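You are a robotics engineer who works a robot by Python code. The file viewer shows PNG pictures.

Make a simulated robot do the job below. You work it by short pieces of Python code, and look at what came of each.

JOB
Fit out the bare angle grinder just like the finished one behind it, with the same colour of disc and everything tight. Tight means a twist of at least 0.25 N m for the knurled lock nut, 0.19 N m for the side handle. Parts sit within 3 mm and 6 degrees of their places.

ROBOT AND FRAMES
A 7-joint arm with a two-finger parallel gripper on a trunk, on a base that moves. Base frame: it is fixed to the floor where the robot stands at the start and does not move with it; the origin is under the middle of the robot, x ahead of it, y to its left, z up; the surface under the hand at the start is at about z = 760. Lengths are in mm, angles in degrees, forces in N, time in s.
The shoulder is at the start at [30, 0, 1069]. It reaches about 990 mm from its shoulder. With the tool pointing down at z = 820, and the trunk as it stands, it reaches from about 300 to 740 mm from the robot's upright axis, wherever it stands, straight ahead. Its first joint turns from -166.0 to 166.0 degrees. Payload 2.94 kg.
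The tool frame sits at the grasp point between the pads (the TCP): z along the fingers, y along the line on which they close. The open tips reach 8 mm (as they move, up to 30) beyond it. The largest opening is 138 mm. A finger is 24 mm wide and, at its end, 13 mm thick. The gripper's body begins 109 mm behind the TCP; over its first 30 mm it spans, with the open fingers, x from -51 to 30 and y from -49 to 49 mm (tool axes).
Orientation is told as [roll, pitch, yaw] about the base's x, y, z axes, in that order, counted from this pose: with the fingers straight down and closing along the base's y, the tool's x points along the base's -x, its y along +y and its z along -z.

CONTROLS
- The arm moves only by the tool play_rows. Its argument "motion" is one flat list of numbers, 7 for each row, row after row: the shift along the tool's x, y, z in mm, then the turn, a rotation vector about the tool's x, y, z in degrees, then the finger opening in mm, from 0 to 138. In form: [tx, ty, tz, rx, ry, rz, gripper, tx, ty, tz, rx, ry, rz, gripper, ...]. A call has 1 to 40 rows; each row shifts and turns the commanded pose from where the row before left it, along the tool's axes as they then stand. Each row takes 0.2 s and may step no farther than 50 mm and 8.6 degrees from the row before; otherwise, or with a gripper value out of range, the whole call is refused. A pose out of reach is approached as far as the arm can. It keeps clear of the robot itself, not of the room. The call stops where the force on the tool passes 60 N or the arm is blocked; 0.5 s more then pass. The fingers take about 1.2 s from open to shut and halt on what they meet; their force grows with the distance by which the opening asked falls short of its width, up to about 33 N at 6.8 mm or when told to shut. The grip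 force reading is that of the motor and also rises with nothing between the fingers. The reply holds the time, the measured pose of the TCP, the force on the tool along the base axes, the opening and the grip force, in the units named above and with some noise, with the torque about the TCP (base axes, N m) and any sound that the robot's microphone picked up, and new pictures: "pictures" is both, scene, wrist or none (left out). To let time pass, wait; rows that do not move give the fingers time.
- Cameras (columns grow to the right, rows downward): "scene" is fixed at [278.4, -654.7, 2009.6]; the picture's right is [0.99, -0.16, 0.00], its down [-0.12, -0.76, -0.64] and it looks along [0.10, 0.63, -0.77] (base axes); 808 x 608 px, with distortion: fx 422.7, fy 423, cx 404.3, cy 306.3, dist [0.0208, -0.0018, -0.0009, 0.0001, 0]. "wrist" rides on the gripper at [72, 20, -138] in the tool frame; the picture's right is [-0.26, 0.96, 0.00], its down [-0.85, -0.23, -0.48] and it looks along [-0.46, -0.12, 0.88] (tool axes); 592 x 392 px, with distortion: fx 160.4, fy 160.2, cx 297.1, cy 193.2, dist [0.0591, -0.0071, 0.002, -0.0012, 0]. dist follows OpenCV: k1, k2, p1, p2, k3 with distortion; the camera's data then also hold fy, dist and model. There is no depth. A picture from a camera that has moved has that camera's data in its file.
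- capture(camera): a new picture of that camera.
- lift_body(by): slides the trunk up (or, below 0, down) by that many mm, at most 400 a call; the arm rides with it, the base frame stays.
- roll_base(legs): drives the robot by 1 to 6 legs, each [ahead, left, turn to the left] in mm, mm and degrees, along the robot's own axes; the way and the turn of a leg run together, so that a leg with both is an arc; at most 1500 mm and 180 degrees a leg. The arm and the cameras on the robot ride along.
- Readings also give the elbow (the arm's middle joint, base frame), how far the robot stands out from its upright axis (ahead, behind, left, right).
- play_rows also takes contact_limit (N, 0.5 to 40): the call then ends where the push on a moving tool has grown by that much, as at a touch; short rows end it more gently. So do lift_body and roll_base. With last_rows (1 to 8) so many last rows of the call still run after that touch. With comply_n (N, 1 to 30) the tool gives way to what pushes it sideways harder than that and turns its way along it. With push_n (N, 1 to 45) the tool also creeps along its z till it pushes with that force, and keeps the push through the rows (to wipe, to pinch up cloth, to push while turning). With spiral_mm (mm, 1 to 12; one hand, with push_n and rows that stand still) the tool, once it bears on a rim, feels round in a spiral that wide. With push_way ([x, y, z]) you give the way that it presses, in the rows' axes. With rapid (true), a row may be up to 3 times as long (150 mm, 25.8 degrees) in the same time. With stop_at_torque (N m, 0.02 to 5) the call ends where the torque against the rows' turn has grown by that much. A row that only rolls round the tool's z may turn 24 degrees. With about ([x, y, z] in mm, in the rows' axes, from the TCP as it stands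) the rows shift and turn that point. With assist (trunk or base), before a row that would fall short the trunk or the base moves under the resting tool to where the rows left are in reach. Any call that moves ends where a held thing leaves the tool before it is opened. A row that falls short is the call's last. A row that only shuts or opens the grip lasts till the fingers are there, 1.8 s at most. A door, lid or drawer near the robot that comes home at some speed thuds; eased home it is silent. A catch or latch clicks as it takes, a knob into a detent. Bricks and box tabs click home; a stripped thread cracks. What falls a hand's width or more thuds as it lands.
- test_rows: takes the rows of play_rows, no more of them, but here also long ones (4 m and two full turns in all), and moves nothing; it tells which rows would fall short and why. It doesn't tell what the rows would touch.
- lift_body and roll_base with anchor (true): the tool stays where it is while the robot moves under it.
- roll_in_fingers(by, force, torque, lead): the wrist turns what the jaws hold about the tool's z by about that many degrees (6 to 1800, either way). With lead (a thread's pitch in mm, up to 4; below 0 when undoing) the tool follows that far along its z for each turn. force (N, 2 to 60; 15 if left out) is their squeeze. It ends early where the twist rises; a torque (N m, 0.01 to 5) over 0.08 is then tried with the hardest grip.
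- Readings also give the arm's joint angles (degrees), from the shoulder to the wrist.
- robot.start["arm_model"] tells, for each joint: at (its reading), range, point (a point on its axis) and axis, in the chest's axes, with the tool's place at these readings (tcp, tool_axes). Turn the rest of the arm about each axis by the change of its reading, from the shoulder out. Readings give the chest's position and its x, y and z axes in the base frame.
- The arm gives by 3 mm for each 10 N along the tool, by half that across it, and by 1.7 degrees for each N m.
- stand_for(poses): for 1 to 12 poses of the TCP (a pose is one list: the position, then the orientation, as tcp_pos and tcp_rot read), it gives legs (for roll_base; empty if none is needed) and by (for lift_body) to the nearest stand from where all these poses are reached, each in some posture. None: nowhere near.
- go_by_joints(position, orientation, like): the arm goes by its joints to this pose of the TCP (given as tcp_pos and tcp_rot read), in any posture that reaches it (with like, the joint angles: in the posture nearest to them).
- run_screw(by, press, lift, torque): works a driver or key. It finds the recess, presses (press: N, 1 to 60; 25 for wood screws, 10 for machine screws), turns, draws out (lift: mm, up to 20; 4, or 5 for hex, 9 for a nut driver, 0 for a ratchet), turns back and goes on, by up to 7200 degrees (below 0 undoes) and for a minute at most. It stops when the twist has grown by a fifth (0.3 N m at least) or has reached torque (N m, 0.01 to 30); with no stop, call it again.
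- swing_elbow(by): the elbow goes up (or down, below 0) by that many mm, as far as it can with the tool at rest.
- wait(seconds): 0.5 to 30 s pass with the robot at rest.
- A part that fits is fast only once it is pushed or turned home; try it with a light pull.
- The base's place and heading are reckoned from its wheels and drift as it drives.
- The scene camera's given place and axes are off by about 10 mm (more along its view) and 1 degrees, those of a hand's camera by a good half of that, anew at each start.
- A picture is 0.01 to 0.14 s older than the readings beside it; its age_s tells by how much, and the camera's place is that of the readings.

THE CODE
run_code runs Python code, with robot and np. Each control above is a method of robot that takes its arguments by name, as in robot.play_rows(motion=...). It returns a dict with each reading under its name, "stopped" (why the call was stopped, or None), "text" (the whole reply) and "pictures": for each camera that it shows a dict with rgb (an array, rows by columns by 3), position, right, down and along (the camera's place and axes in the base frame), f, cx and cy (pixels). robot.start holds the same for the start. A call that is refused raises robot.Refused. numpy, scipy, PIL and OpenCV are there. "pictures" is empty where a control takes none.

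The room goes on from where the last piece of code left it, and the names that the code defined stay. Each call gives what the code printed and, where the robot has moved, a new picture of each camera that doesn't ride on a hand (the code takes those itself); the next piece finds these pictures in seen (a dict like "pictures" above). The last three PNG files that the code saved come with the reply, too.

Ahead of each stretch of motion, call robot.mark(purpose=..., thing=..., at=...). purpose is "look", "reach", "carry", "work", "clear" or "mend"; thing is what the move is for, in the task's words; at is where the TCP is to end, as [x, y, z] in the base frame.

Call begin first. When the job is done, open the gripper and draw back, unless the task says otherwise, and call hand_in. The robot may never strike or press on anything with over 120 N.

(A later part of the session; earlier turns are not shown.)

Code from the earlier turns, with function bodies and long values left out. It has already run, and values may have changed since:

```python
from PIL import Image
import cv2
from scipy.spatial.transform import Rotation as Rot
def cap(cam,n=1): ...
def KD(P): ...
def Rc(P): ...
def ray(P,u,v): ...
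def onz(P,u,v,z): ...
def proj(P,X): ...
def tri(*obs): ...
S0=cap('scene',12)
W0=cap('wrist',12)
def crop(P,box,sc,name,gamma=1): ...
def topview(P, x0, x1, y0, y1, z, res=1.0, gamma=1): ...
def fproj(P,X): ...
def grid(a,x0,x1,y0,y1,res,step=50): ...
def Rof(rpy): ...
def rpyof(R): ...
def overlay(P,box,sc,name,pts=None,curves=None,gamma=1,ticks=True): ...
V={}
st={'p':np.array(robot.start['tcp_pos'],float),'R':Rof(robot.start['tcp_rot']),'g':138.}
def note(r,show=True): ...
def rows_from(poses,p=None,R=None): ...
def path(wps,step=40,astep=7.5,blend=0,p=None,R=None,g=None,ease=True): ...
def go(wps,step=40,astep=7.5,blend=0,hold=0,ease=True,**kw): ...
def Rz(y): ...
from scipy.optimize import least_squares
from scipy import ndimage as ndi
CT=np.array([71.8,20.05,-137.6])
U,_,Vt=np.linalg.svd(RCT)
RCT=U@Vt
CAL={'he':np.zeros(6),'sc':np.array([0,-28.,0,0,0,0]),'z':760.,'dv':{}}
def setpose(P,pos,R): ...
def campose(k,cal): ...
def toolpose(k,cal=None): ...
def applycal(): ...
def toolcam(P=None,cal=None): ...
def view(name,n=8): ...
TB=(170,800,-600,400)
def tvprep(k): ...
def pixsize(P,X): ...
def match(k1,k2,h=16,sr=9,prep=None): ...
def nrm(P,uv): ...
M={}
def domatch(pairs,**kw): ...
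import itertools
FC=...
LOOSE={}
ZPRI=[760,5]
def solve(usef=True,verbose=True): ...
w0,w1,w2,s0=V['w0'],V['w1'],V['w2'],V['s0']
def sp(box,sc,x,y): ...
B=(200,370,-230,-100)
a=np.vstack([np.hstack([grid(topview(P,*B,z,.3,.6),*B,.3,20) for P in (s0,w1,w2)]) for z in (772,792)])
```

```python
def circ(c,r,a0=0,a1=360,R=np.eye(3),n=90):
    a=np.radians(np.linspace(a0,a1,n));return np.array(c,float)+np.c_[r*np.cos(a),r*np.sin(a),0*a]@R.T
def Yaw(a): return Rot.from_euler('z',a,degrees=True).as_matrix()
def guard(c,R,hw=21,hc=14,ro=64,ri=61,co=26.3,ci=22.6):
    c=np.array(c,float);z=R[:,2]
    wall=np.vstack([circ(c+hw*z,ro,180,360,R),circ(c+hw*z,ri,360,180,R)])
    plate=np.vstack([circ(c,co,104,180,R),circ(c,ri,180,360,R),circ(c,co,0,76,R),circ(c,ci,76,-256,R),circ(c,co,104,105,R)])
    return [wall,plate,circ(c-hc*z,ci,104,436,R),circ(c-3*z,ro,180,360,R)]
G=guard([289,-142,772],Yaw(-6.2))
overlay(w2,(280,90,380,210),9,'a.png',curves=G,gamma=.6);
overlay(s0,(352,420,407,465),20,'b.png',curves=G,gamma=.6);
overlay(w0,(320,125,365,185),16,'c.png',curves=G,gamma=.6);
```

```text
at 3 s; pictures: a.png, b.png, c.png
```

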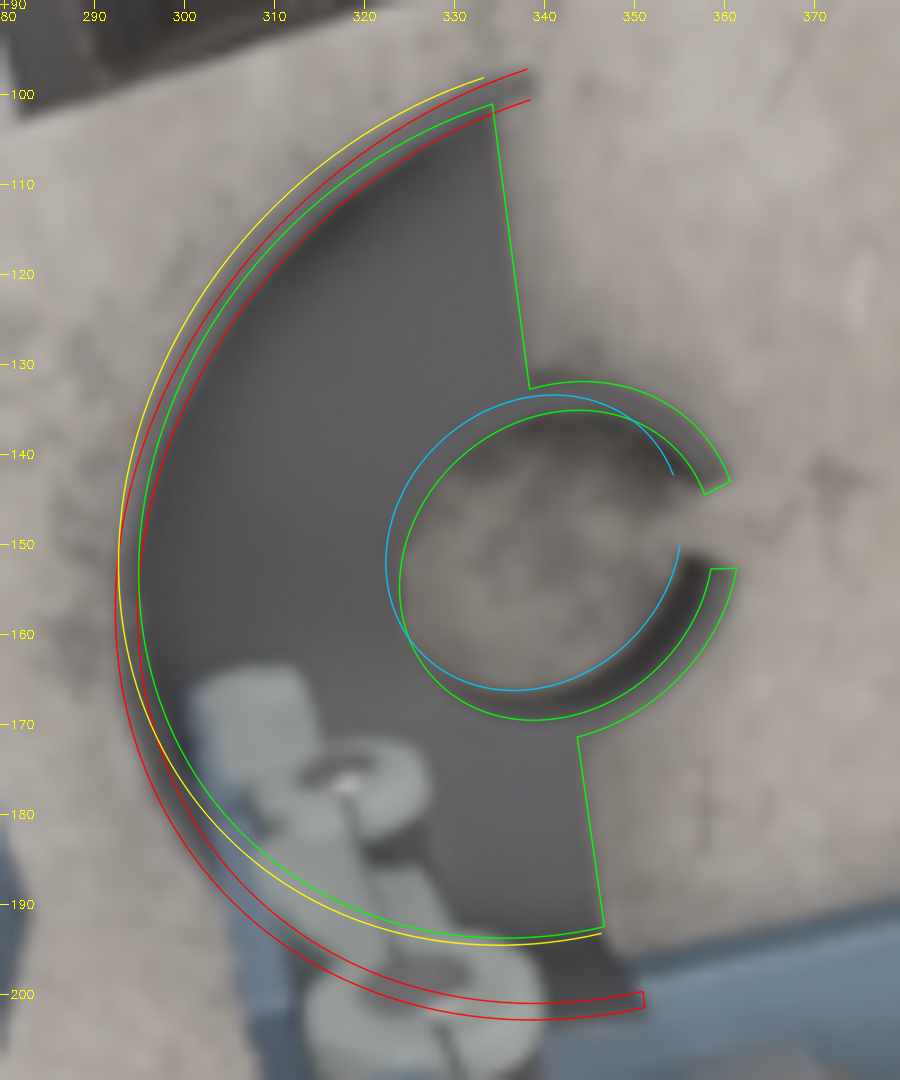

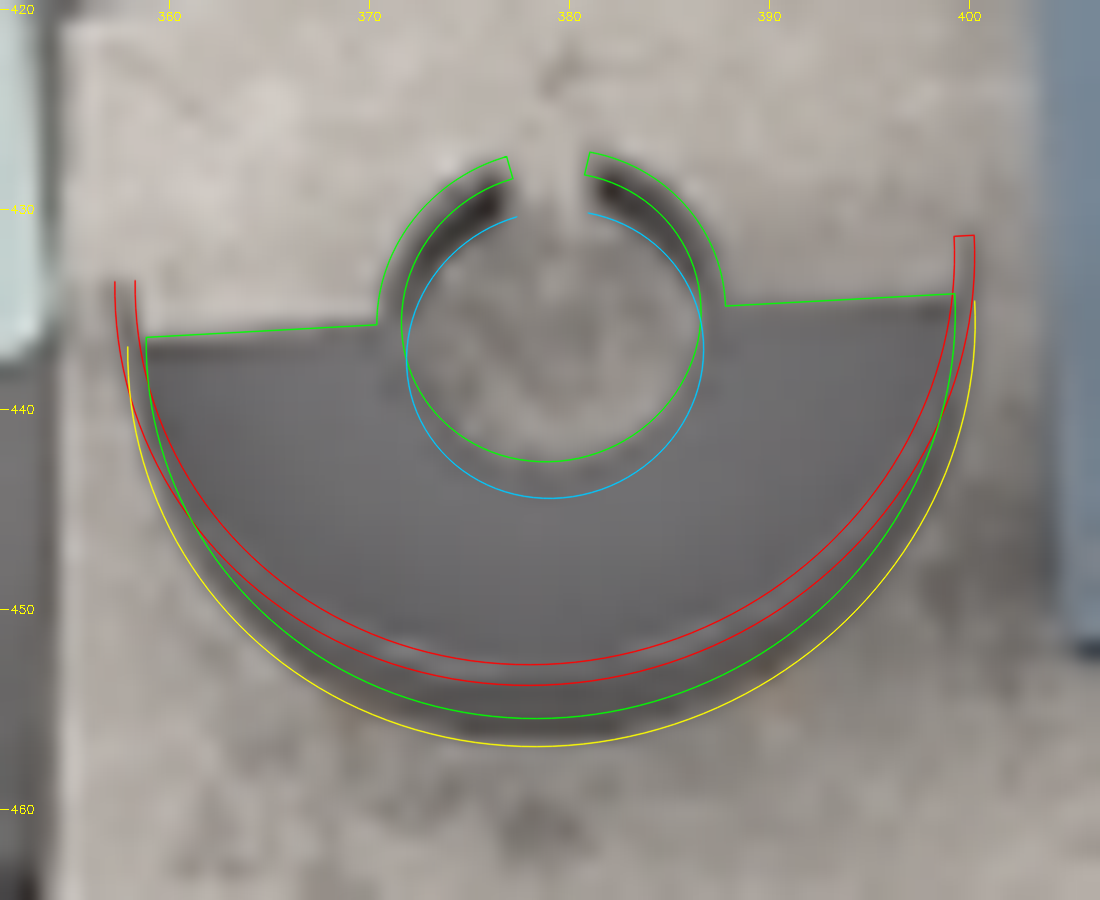

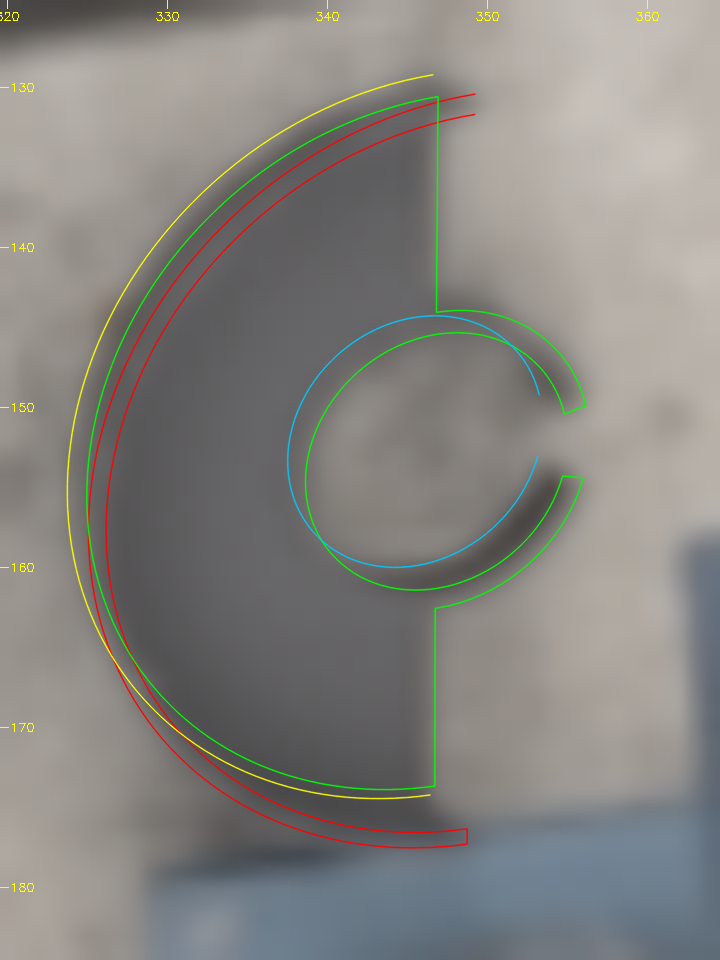

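```python
def sync(k): st['p'],st['R']=toolpose(k)
print(toolpose('w2')[0]); sync('w2')
robot.mark(purpose='reach',thing='guard',at=[282.4,-202.7,803.5])
go([([282.4,-202.7,828],Rz(-6.2),20),([282.4,-202.7,803.5],None,16)],step=16,blend=10)
P=view('w3'); print(toolpose('w3')[0])
domatch([('w3','w2'),('w3','w1'),('w3','s0')]);solve(verbose=False);print(toolpose('w3')[0],rpyof(toolpose('w3')[1]))
G=guard([289,-141.6,771],Yaw(-6.2),22,13,63.5,60.5)
overlay(P,(250,80,420,240),6,'a.png',curves=G,gamma=.6);
```

```text
[ 280.14 -208.03  849.5 ]
t 4.3 pos [281.0, -201.8, 804.6] rot [0.0, 0.4, -6.0] F [-0.7, -0.3, -0.2] T [0.0, 0.02, -0.02] w 16.8 gf 0.0 stop None 
  q [4.5, 26.5, -37.6, 137.1, 37.1, 26.5, -67.3]
   joints allow a turn about the tool's z of : [270.0, -200.0]
[ 280.78 -201.45  805.55]
w3 w2 113; w3 w1 95; w3 s0 99; 
he [-4.86  3.08  3.03 -0.31 -0.03 -0.55] sd [0.49 0.33 1.5  0.05 0.05 0.16]
sc [-4.24 -9.27 -7.46 -0.26 -0.19 -0.31] z 758.76 1.62 fg [ 7.36 26.82 29.7  11.81  0.36] [1.33 1.63 1.71 0.18 0.33]
[ 280.6  -201.47  805.  ] [ 0.07  0.37 -5.95]
at 4 s; pictures: scene, a.png
```

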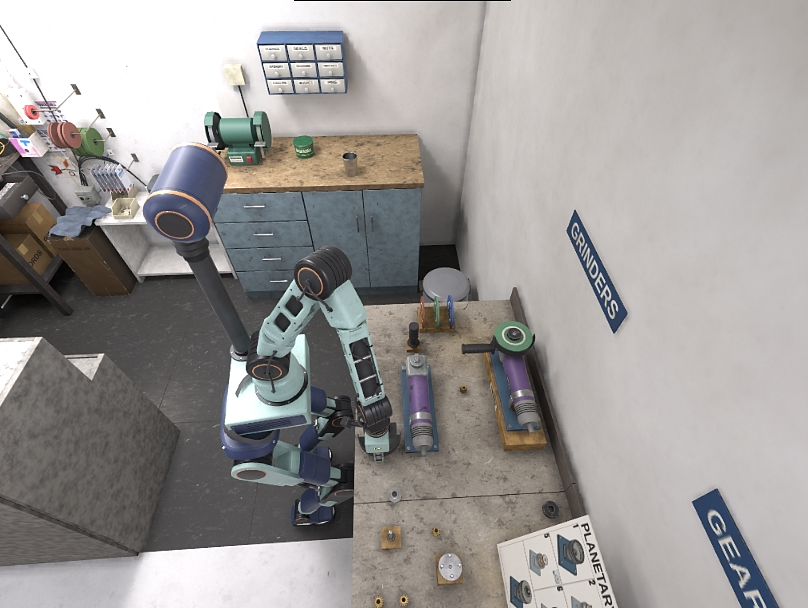

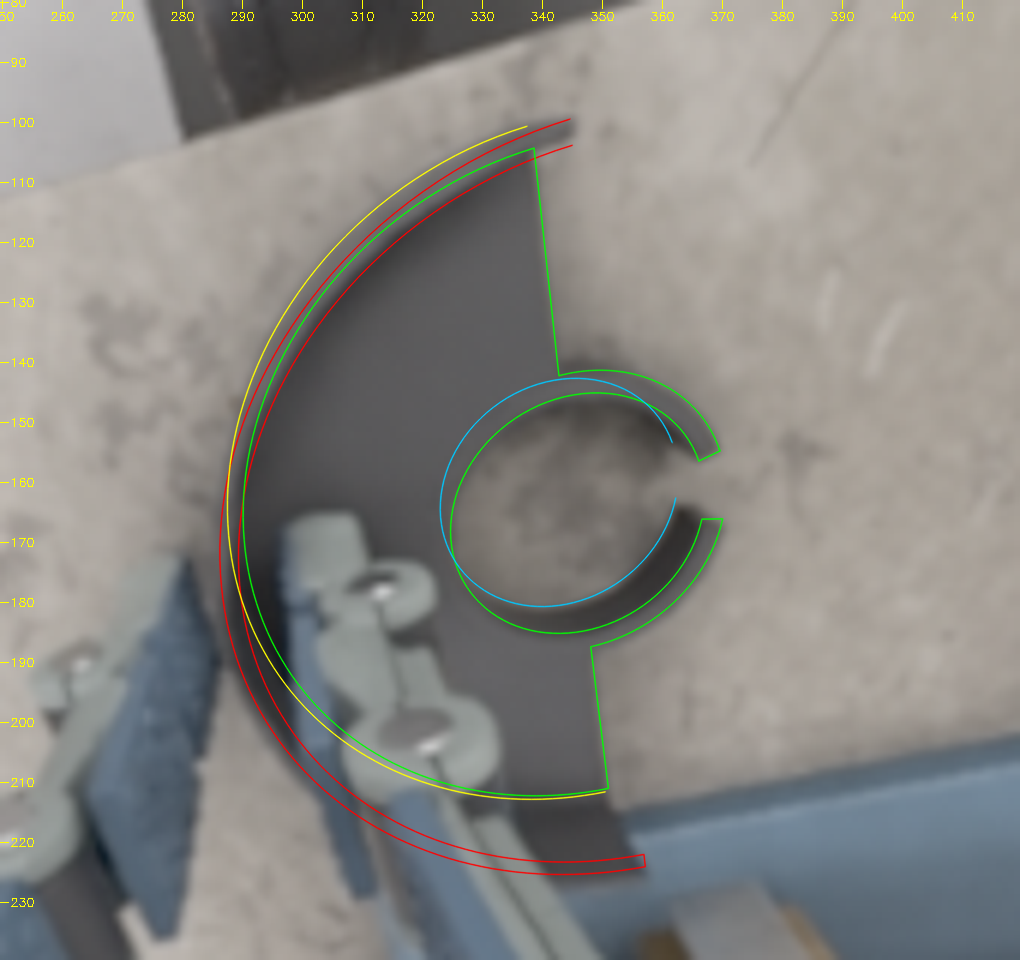

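```python
sync('w3')
tp=np.array([282.4,-202.3,804.3])
r=note(robot.play_rows(motion=rows_from([(tp,Rz(-6.2),13),(tp,Rz(-6.2),0)]))); st['g']=0
P=view('w4')
domatch([('w4','w2'),('w4','w3')]);solve(verbose=False);print(toolpose('w4')[0],rpyof(toolpose('w4')[1]))
overlay(P,(250,80,420,240),6,'a.png',curves=G,gamma=.6);
```

```text
t 5.1 pos [282.6, -202.5, 804.0] rot [-0.4, -0.2, -6.5] F [0.2, -0.5, -0.1] T [-0.04, 0.06, 0.01] w 3.0 gf 30.1 stop None 
  q [4.5, 26.5, -37.2, 137.3, 37.7, 25.6, -67.1]
   joints allow a turn about the tool's z of : [270.0, -200.0]
w4 w2 104; w4 w3 113; 
he [-4.87  3.14  3.03 -0.31 -0.03 -0.51] sd [0.49 0.32 1.5  0.04 0.04 0.16]
sc [-4.53 -8.43 -8.54 -0.27 -0.19 -0.35] z 759.44 1.59 fg [ 7.35 26.84 29.72 11.81  0.36] [1.33 1.63 1.71 0.18 0.33]
[ 283.2  -202.27  804.39] [-0.45 -0.14 -6.43]
at 5 s; pictures: scene, a.png
```

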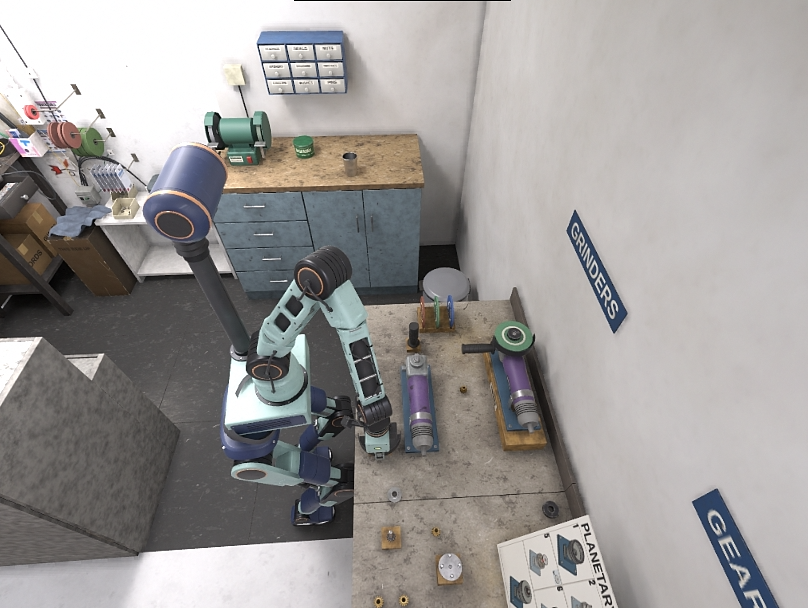

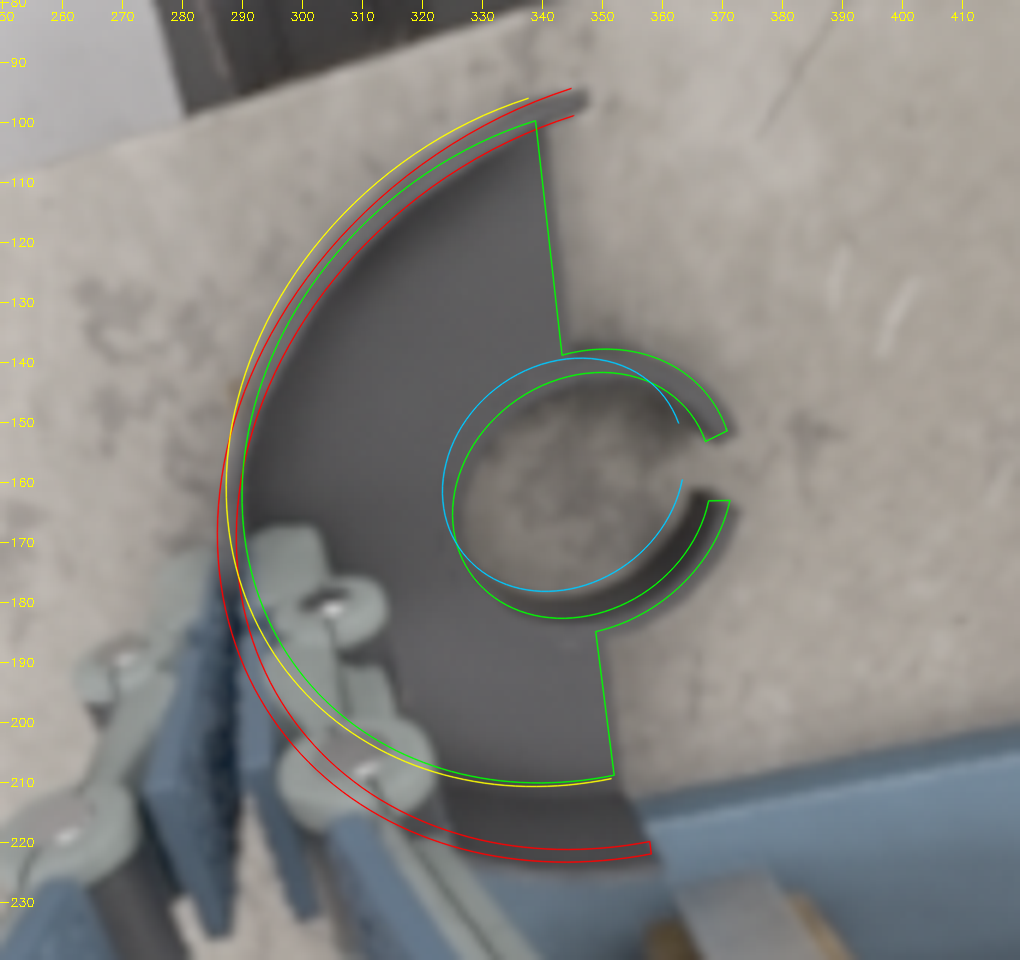

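```python
sync('w4')
robot.mark(purpose='carry',thing='guard',at=[428.3,-19.6,905])
go([([283,-202,885],None,0),([335,-135,960],None,0),([428.3,-19.6,962],Rz(-6.2),0)],step=35,blend=40)
P=view('w5')
domatch([('w5','s0'),('w5','w1'),('w5','w2'),('w5','w0')]);solve(verbose=False);print(toolpose('w5')[0],rpyof(toolpose('w5')[1]))
overlay(P,(0,0,592,392),2.5,'a.png');
overlay(P,(280,100,400,230),8,'b.png',gamma=.8);
```

```text
t 7.8 pos [427.8, -20.9, 962.8] rot [0.1, 0.1, -6.1] F [-0.2, 0.2, -2.2] T [-0.04, 0.02, 0.01] w 3.0 gf 29.9 stop None 
  q [-38.4, 14.2, -46.5, 116.7, 12.7, 54.1, -8.6]
   joints allow a turn about the tool's z of : [230.0, -170.0]
w5 s0 336; w5 w1 284; w5 w2 137; w5 w0 290; 
he [-4.93  3.37  3.05 -0.3  -0.03 -0.35] sd [0.49 0.27 1.5  0.04 0.04 0.1 ]
sc [-5.52 -7.92 -9.63 -0.27 -0.17 -0.51] z 759.85 1.55 fg [ 7.37 26.97 29.85 11.79  0.38] [1.33 1.63 1.71 0.18 0.32]
[427.67 -19.79 963.  ] [ 0.03 -0.06 -6.02]
at 8 s; pictures: scene, a.png, b.png
```

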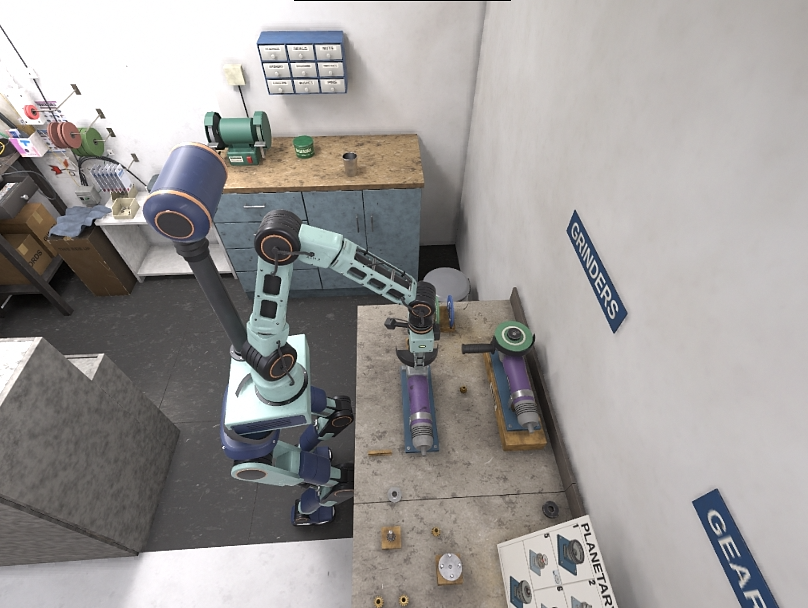

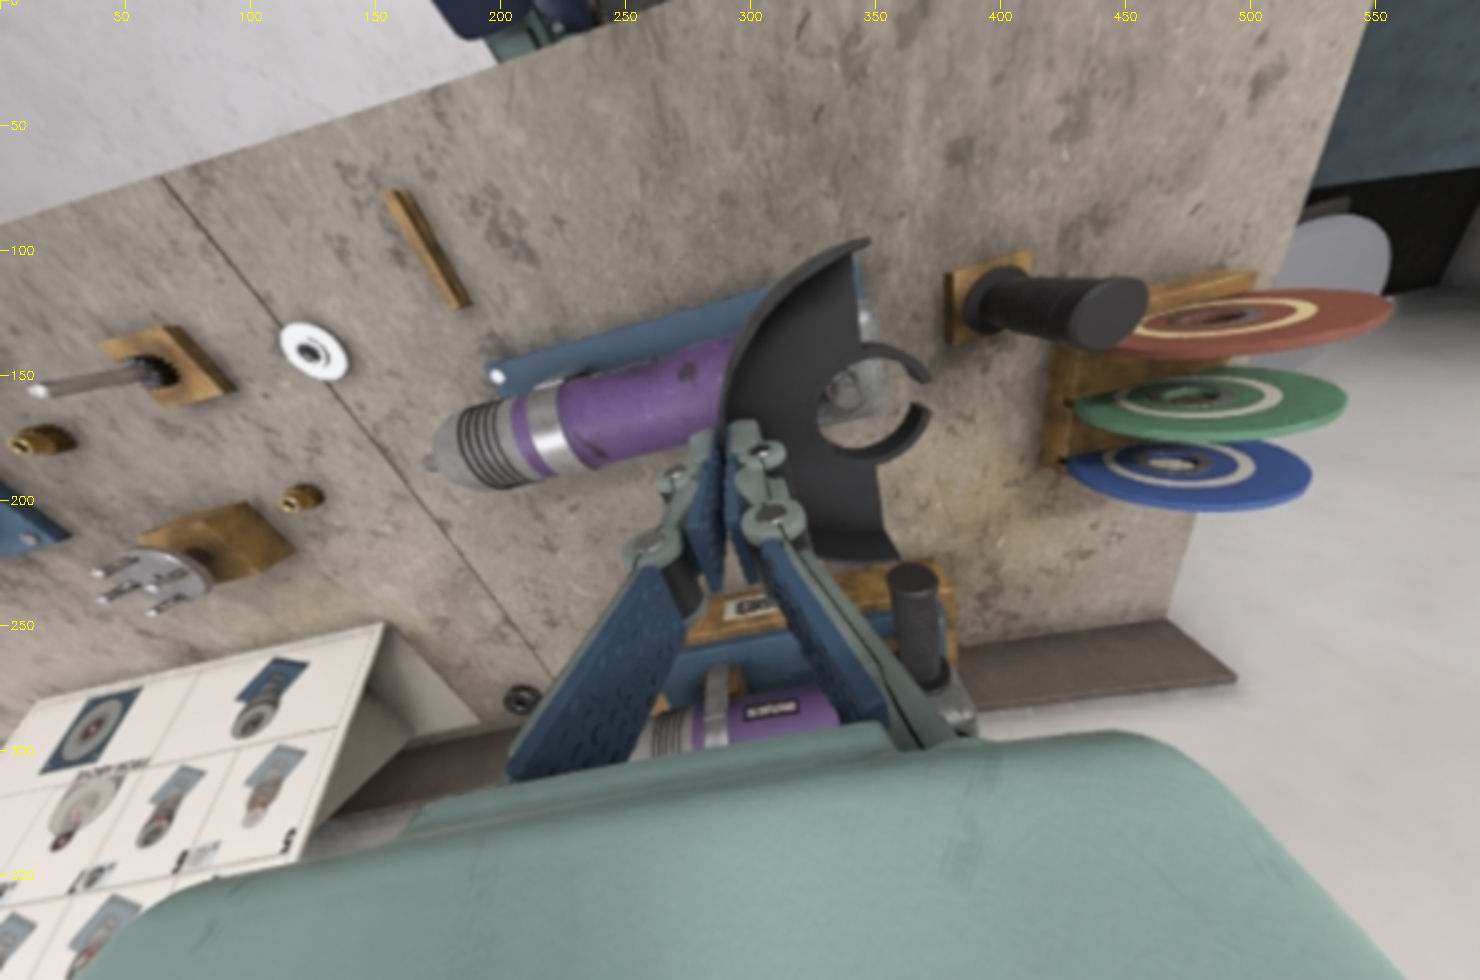

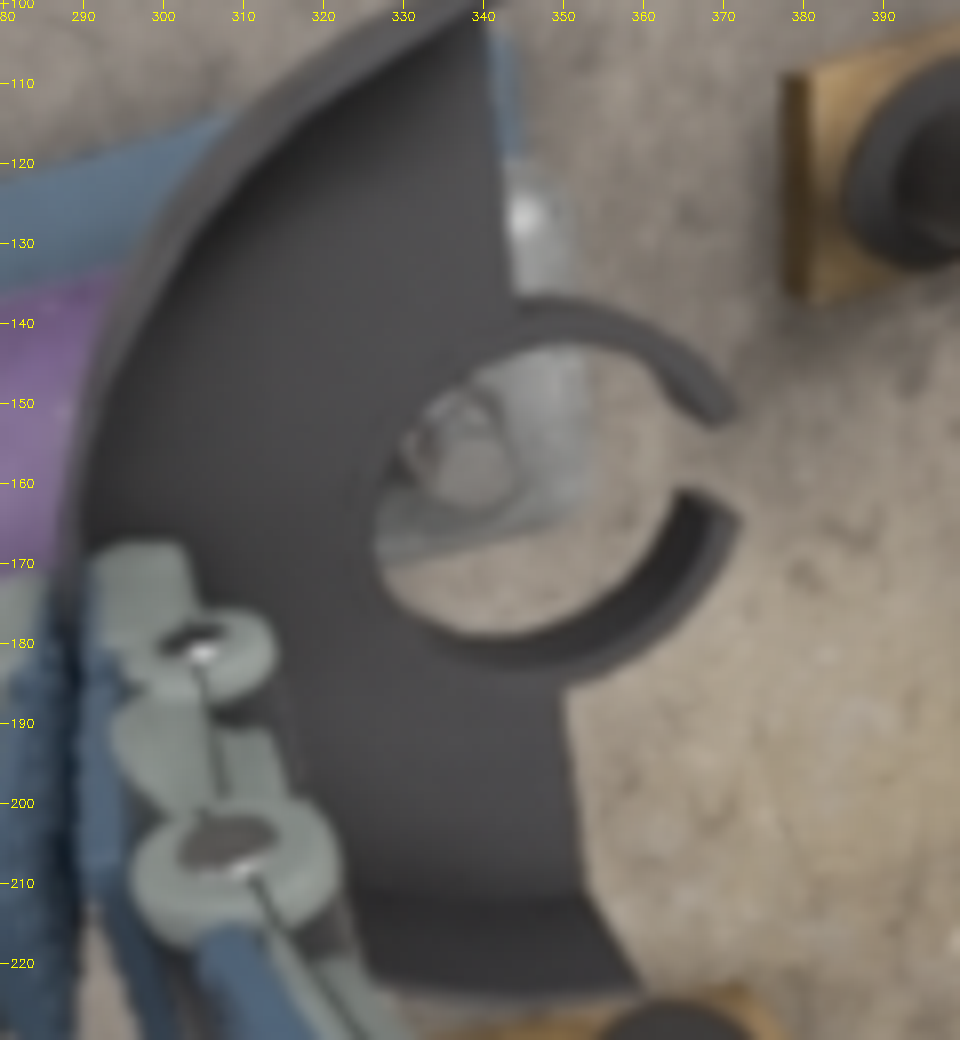

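```python
def edges(P,C,sr=2.0,sign=0,minG=2.0):
    """C: 3D polyline; returns sample idx, found pixel, normal. sign: brightness rises to the left(+)/right(-) of travel"""
    uv=fproj(P,C);t=np.gradient(uv,axis=0);t/=np.linalg.norm(t,axis=1,keepdims=True)+1e-9;n=np.c_[t[:,1],-t[:,0]]
    ss=np.arange(-sr-.5,sr+.51,.1);pts=uv[:,None,:]+ss[None,:,None]*n[:,None,:]
    if 'spl' not in P or P.get('splid')!=id(P['rgb']): P['spl']=[ndi.spline_filter(np.asarray(P['rgb'],float)[...,c]) for c in range(3)];P['splid']=id(P['rgb'])
    pr=np.stack([ndi.map_coordinates(P['spl'][c],[pts[...,1],pts[...,0]],order=3,prefilter=False,mode='nearest') for c in range(3)],-1)
    g=(pr[:,10:]-pr[:,:-10]);s2=ss[5:-5]
    g=np.linalg.norm(g,axis=2)/1.73 if sign==0 else sign*g.mean(2)
    i=g.argmax(1);ok=(i>0)&(i<len(s2)-1)&(g.max(1)>minG)
    return np.where(ok)[0],(uv+s2[i][:,None]*n)[ok],n[ok]
def efit(model,x0,sig,srs=(2.5,1.5,1.2),minG=2.0):
    """model(x)-> list of (P,curve[,sign])"""
    x0=np.array(x0,float);x=x0.copy()
    for sr in srs:
        E=[edges(m[0],m[1],sr,m[2] if len(m)>2 else 0,minG) for m in model(x)]
        def res(x,raw=False):
            e=np.concatenate([((fproj(m[0],m[1])[i]-q)*n).sum(1) for m,(i,q,n) in zip(model(x),E)])
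            if raw: return e
            e=e/.3
            return np.r_[.5*np.sign(e)*np.sqrt(np.log1p(e*e)),(x-x0)/sig]
        s=least_squares(res,x,x_scale='jac',diff_step=None);x=s.x
    e=res(x,True);print('fit',x,'sd',np.sqrt(np.diag(np.linalg.inv(s.jac.T@s.jac))),'n',len(e),'med',np.median(abs(e)).round(2))
    return x
def line(a,b,n=20): return np.linspace(np.array(a,float),np.array(b,float),n)
w5=V['w5'];pt,Rt=toolpose('w5')
def gm(x,P):
    c=x[:3];R=Yaw(x[5])@Rot.from_euler('xy',x[3:5],degrees=True).as_matrix();z=R[:,2];ro,co,ci,hw,hc=x[6:11]
    L=lambda a,b,n=15:line(c+R@a,c+R@b,n)
    return [(P,circ(c+hw*z,ro,183,200,R,10)),(P,circ(c+hw*z,ro,225,250,R,15)),(P,circ(c+hw*z,ro,328,357,R,20)),(P,circ(c,co,108,172,R,20)),(P,circ(c,co,8,72,R,20)),
       (P,circ(c,ci,170,290,R,30)),(P,circ(c-hc*z,ci,-35,70,R,30)),(P,circ(c,ci,0,70,R,20)),(P,L([-57,0,0],[-30,0,0])),(P,L([30,0,0],[57,0,0])),(P,L([ro-3,0,3],[ro-3,0,hw-3],8))]
c0=pt+Rt@[0,62.5,32]
x=efit(lambda x:gm(x,w5),[*c0,0,0,-6,64,26.5,22.5,22,12],[2,2,1,2,2,2,.5,1,1,2,2])
gx=x;print('guard in tool',Rt.T@(x[:3]-pt))
overlay(w5,(280,85,400,230),7,'a.png',curves=[m[1] for m in gm(x,w5)],gamma=.7);
print(tri((w1,522.5,217.7),(w5,339,158)))
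def nm(x):
    cx,cy,zt,zn,zb,rs,rn=x
    return [(w1,circ([cx,cy,zt],rs,-40,130,n=20)),(w5,circ([cx,cy,zt],rs,-90,120,n=25)),(w1,circ([cx,cy,zn],rn,115,340,n=60)),(w1,circ([cx,cy,zb],rn,160,290,n=40)),(s0,circ([cx,cy,zn],rn,210,330,n=15))]
x=efit(nm,[434.5,42,903,872,860,7,22],[3,3,3,3,3,1,1]);nx=x
overlay(w1,(450,170,550,240),11,'b.png',curves=[m[1] for m in nm(x) if m[0] is w1]);
overlay(w5,(320,135,365,180),20,'c.png',curves=[m[1] for m in nm(x) if m[0] is w5]+[circ([x[0],x[1],x[3]],10),circ([x[0],x[1],x[3]],x[6])]);
```

```text
fit [434.04  42.07 931.17  -0.09  -0.67  -6.08  64.17  26.41  22.19  20.6
  13.34] sd [0.34 0.18 0.83 0.57 0.74 0.21 0.37 0.19 0.16 0.56 0.52] n 189 med 0.1
guard in tool [ 0.19 62.18 31.86]
(array([434.86,  39.62, 902.26]), [0.1, 0.1])
fit [435.8   39.99 904.32 872.51 859.11   6.78  21.96] sd [0.42 0.39 0.46 0.42 0.45 0.31 0.19] n 138 med 0.1
at 8 s; pictures: a.png, b.png, c.png
```

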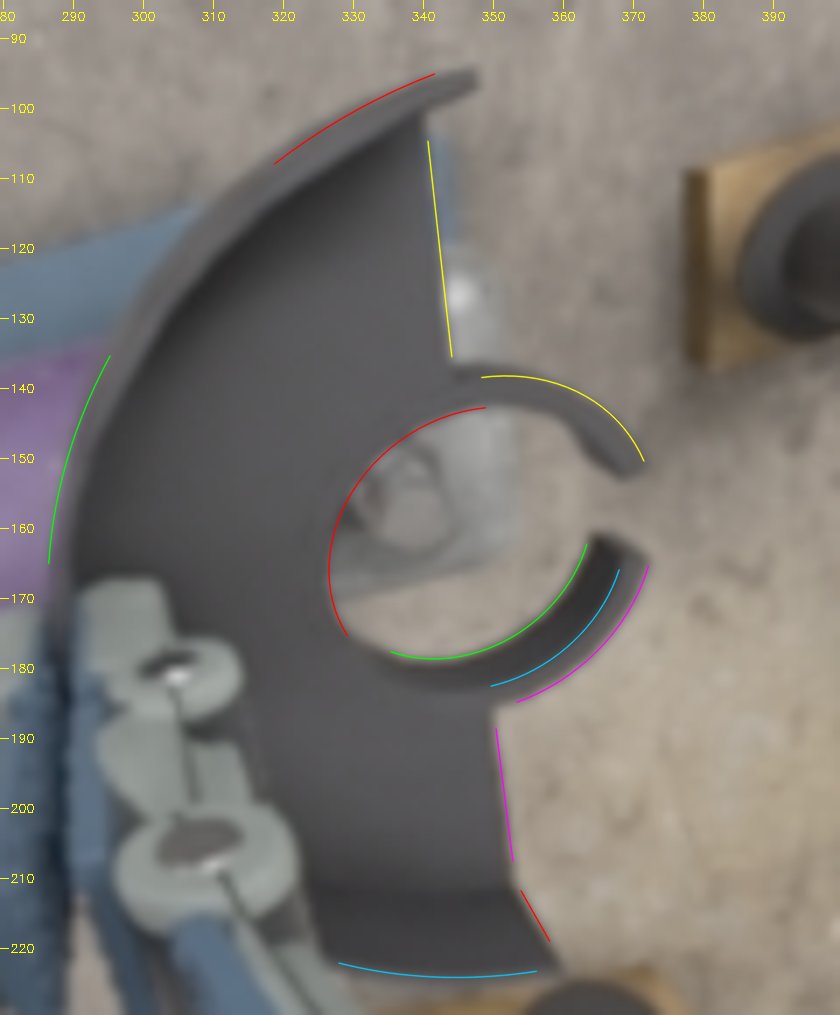

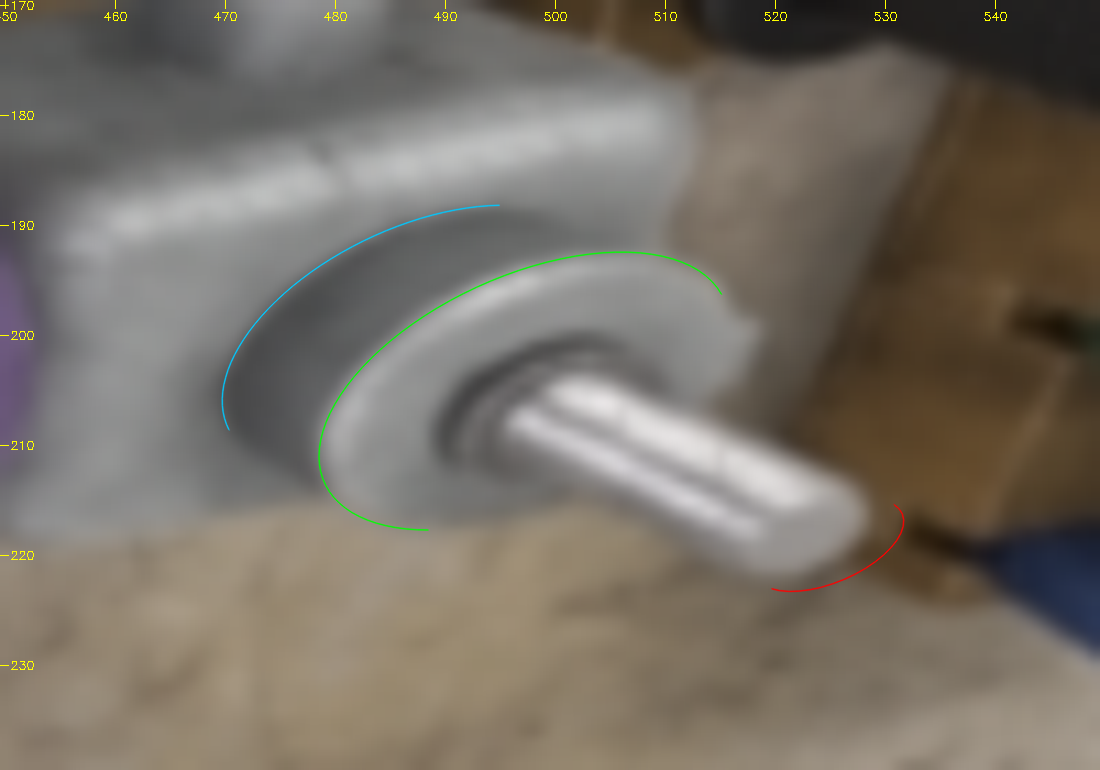

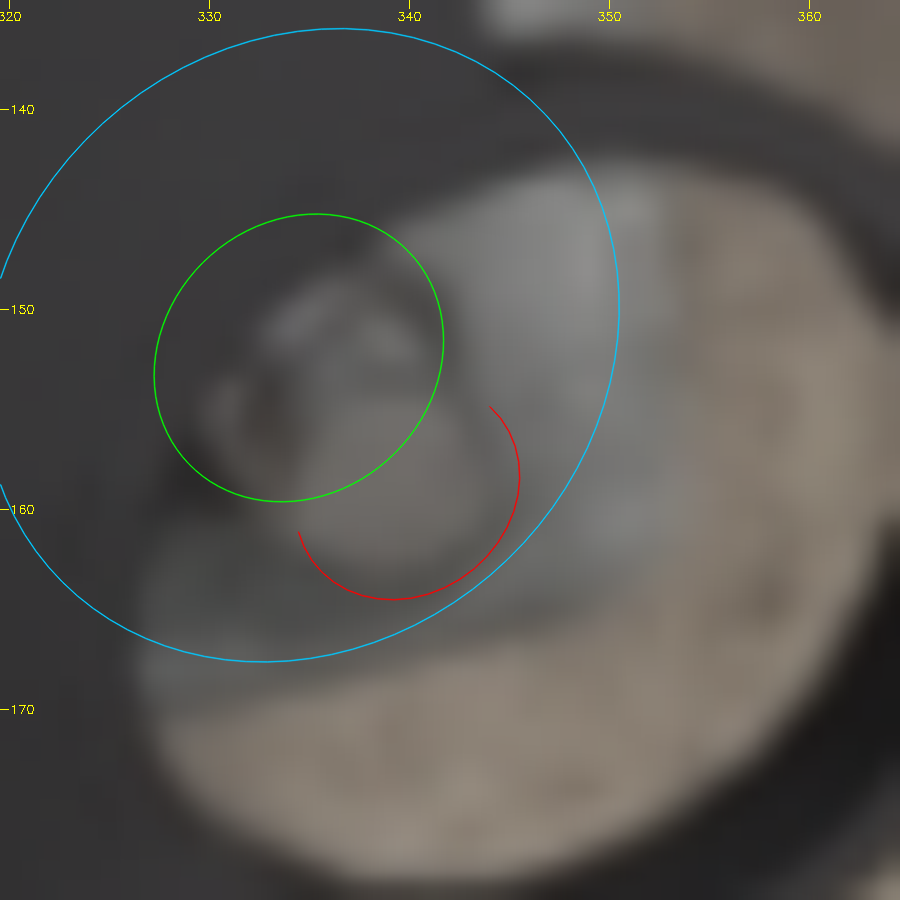

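```python
def pm(x):
    a=np.array([x[0],-50,x[2]]);d=Yaw(x[1])@[0,1,0]
    return [(w5,line(a-140*d,a+60*d,60)),(w1,line(a-60*d,a+130*d,60)),(s0,line(a-140*d,a+130*d,60)),(w2,line(a-80*d,a+130*d,60))]
x=efit(pm,[374,-6.4,762],[5,2,3]);GY=x[1]
SP=np.array([435.0,39.6]);gin=Rt.T@(gx[:3]-pt)
Rg=Rz(GY);tp=np.r_[SP,0]-Rg@gin;tp[2]=920.5;print(tp)
sync('w5')
go([(tp,Rg,0)],step=18)
P=view('w6')
domatch([('w6','s0'),('w6','w5'),('w6','w1')]);solve(verbose=False);pt,Rt=toolpose('w6');print(pt,rpyof(Rt),'guard',pt+Rt@gin)
overlay(P,(310,125,385,200),14,'a.png',gamma=.8);
overlay(P,(310,125,385,200),14,'b.png',gamma=.8,curves=[circ([*SP,902.3],5.3),circ([*SP,872],21.7),circ([*SP,872],10)]);
```

```text
fit [374.79  -6.44 761.44] sd [0.21 0.09 0.46] n 235 med 0.11
[428.22 -22.2  920.5 ]
t 9.0 pos [428.0, -22.9, 918.8] rot [0.0, 0.0, -6.5] F [0.6, 0.4, -1.4] T [-0.06, 0.01, -0.04] w 3.0 gf 30.3 stop None 
  q [-35.0, 18.8, -43.8, 119.6, 17.5, 47.9, -12.7]
   joints allow a turn about the tool's z of : [220.0, -170.0]
w6 s0 308; w6 w5 380; w6 w1 254; 
he [-4.94  3.44  3.06 -0.28 -0.03 -0.33] sd [0.48 0.26 1.5  0.03 0.03 0.09]
sc [ -5.78  -7.98 -10.01  -0.26  -0.17  -0.54] z 759.91 1.54 fg [ 7.36 26.98 29.85 11.79  0.39] [1.33 1.63 1.71 0.18 0.32]
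[427.   -22.49 920.01] [ 0.02 -0.05 -6.51] guard [433.89  39.31 888.18]
at 9 s; pictures: scene, a.png, b.png
```

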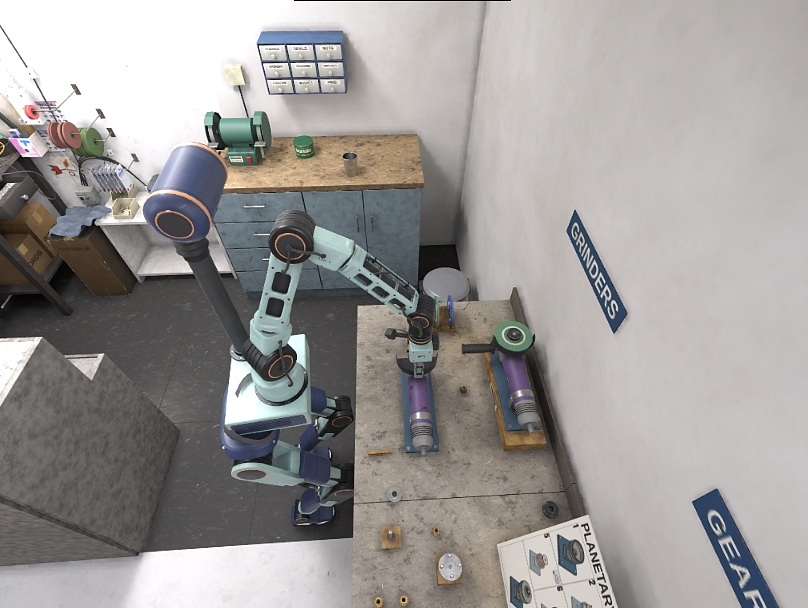

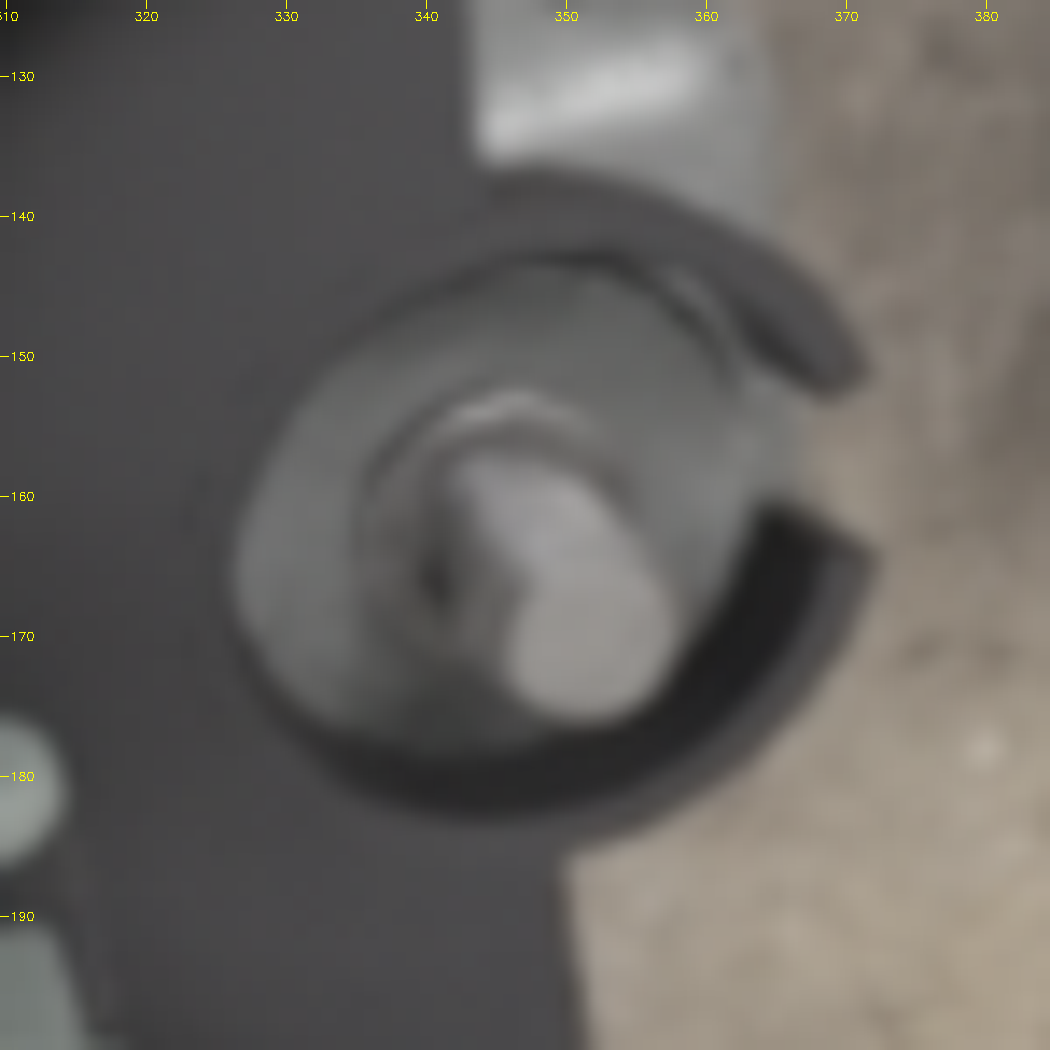

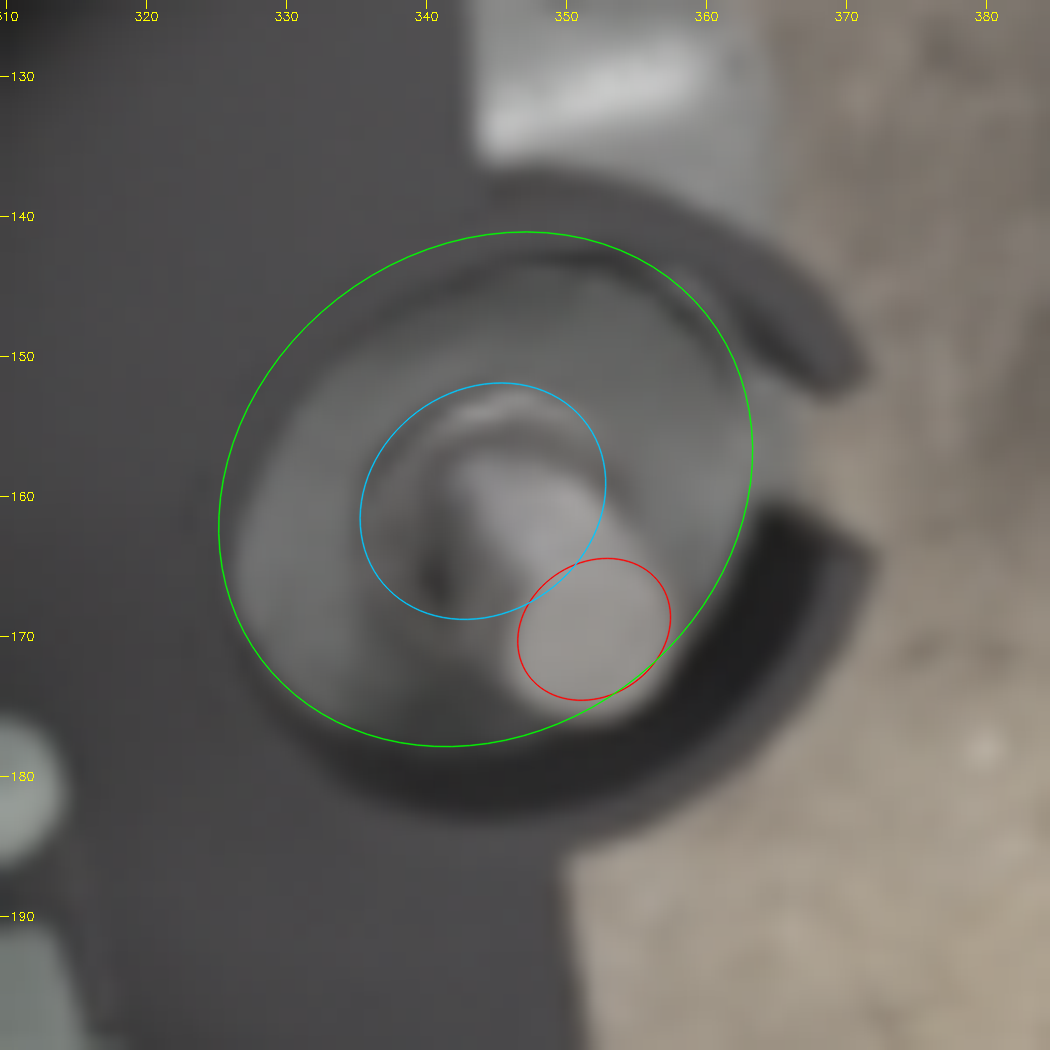

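```python
w6=V['w6']
X,e=tri((w1,522.5,217.7),(w5,338.6,158.4),(w6,351.8,170.3));print(X,e);SP=X[:2]
sync('w6');d=np.r_[SP-(pt+Rt@gin)[:2],0]+[.2,0,0];print(d)
p0=st['p'].copy()
ps=[(p0+d+[0,0,-dz],Rz(GY),0) for dz in (1,2.5,4.5,7,9.5,12,14.5,17,19)]
r=note(robot.play_rows(motion=rows_from(ps),contact_limit=8))
P=view('w7');print(toolpose('w7')[0])
overlay(P,(280,85,400,230),7,'a.png',gamma=.8);
```

```text
[435.21  39.2  902.47] [0.4, 0.3, 0.4]
[ 1.52 -0.11  0.  ]
t 11.6 pos [429.4, -22.5, 904.5] rot [-0.1, 0.0, -6.4] F [-1.9, -3.1, 1.7] T [-0.12, -0.01, 0.08] w 3.0 gf 30.0 stop stopped in row 9: the force on the tool changed by as much as was asked; the commanded pose now lies on the row's line, as far along as the tool got 
  q [-33.4, 20.9, -42.3, 120.0, 19.4, 45.9, -14.3]
   joints allow a turn about the tool's z of : [220.0, -180.0]
   heard : snap
   stopped in row 9 : the force on the tool changed by as much as was asked; the commanded pose now lies on the row's line, as far along as the tool got
[429.97 -23.01 904.83]
at 12 s; pictures: scene, a.png
```

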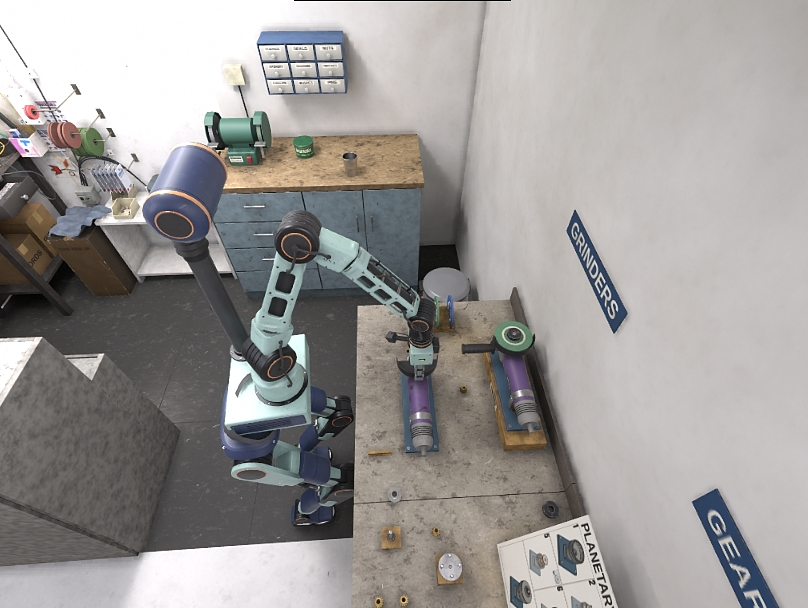

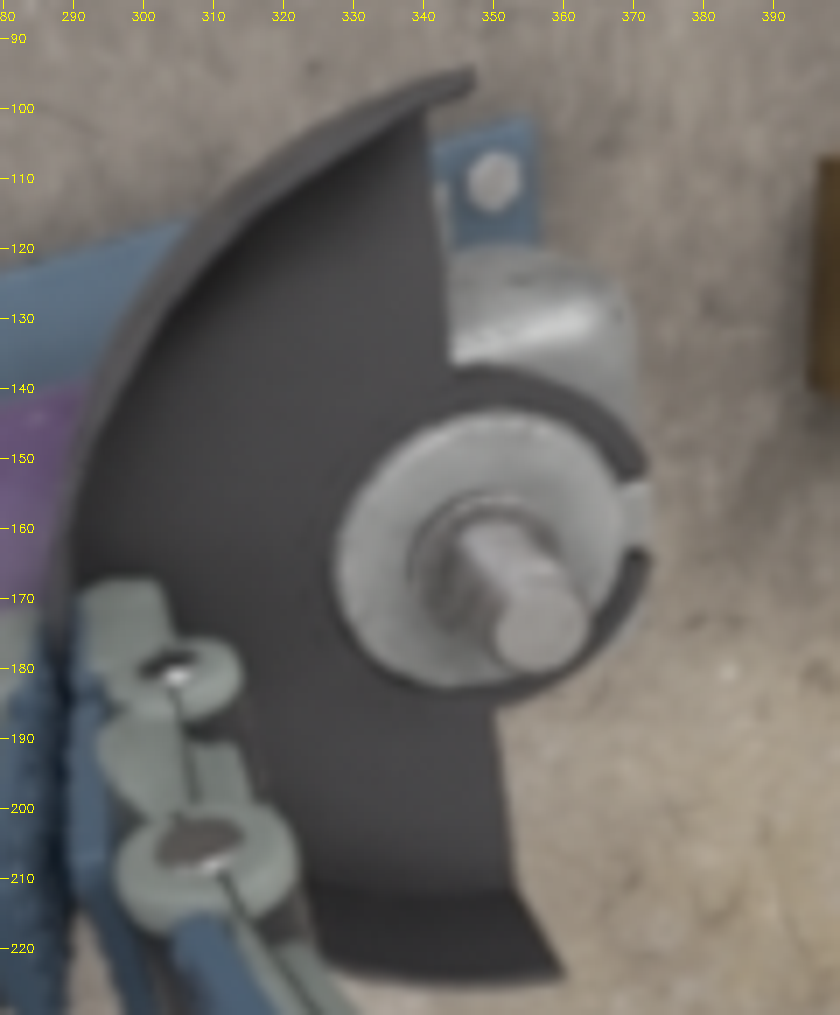

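```python
domatch([('w7','s0'),('w7','w5'),('w7','w6')]);solve(verbose=False)
robot.mark(purpose='work',thing='guard',at=[429.4,-22.5,906])
r=note(robot.play_rows(motion=[0,0,-1.2,0,0,0,0]*3,contact_limit=9))
P=view('w8');print(toolpose('w8')[0])
overlay(P,(280,85,400,230),7,'a.png',gamma=.8);
```

```text
w7 s0 290; w7 w5 355; w7 w6 368; 
he [-4.95  3.52  3.06 -0.28 -0.03 -0.28] sd [0.48 0.25 1.5  0.03 0.03 0.08]
sc [-6.17 -8.16 -9.68 -0.26 -0.17 -0.6 ] z 759.83 1.53 fg [ 7.36 27.01 29.88 11.79  0.39] [1.33 1.63 1.71 0.18 0.32]
t 13.1 pos [429.4, -22.5, 904.5] rot [-0.1, 0.0, -6.4] F [-1.1, -3.3, -2.7] T [-0.08, -0.26, 0.09] w 3.0 gf 30.2 stop stopped in row 3: the force on the tool changed by as much as was asked; the commanded pose now lies on the row's line, as far along as the tool got 
  q [-33.4, 20.8, -42.2, 120.1, 19.3, 45.9, -14.2]
   joints allow a turn about the tool's z of : [220.0, -180.0]
   stopped in row 3 : the force on the tool changed by as much as was asked; the commanded pose now lies on the row's line, as far along as the tool got
[429.99 -23.   904.88]
at 13 s; pictures: scene, a.png
```

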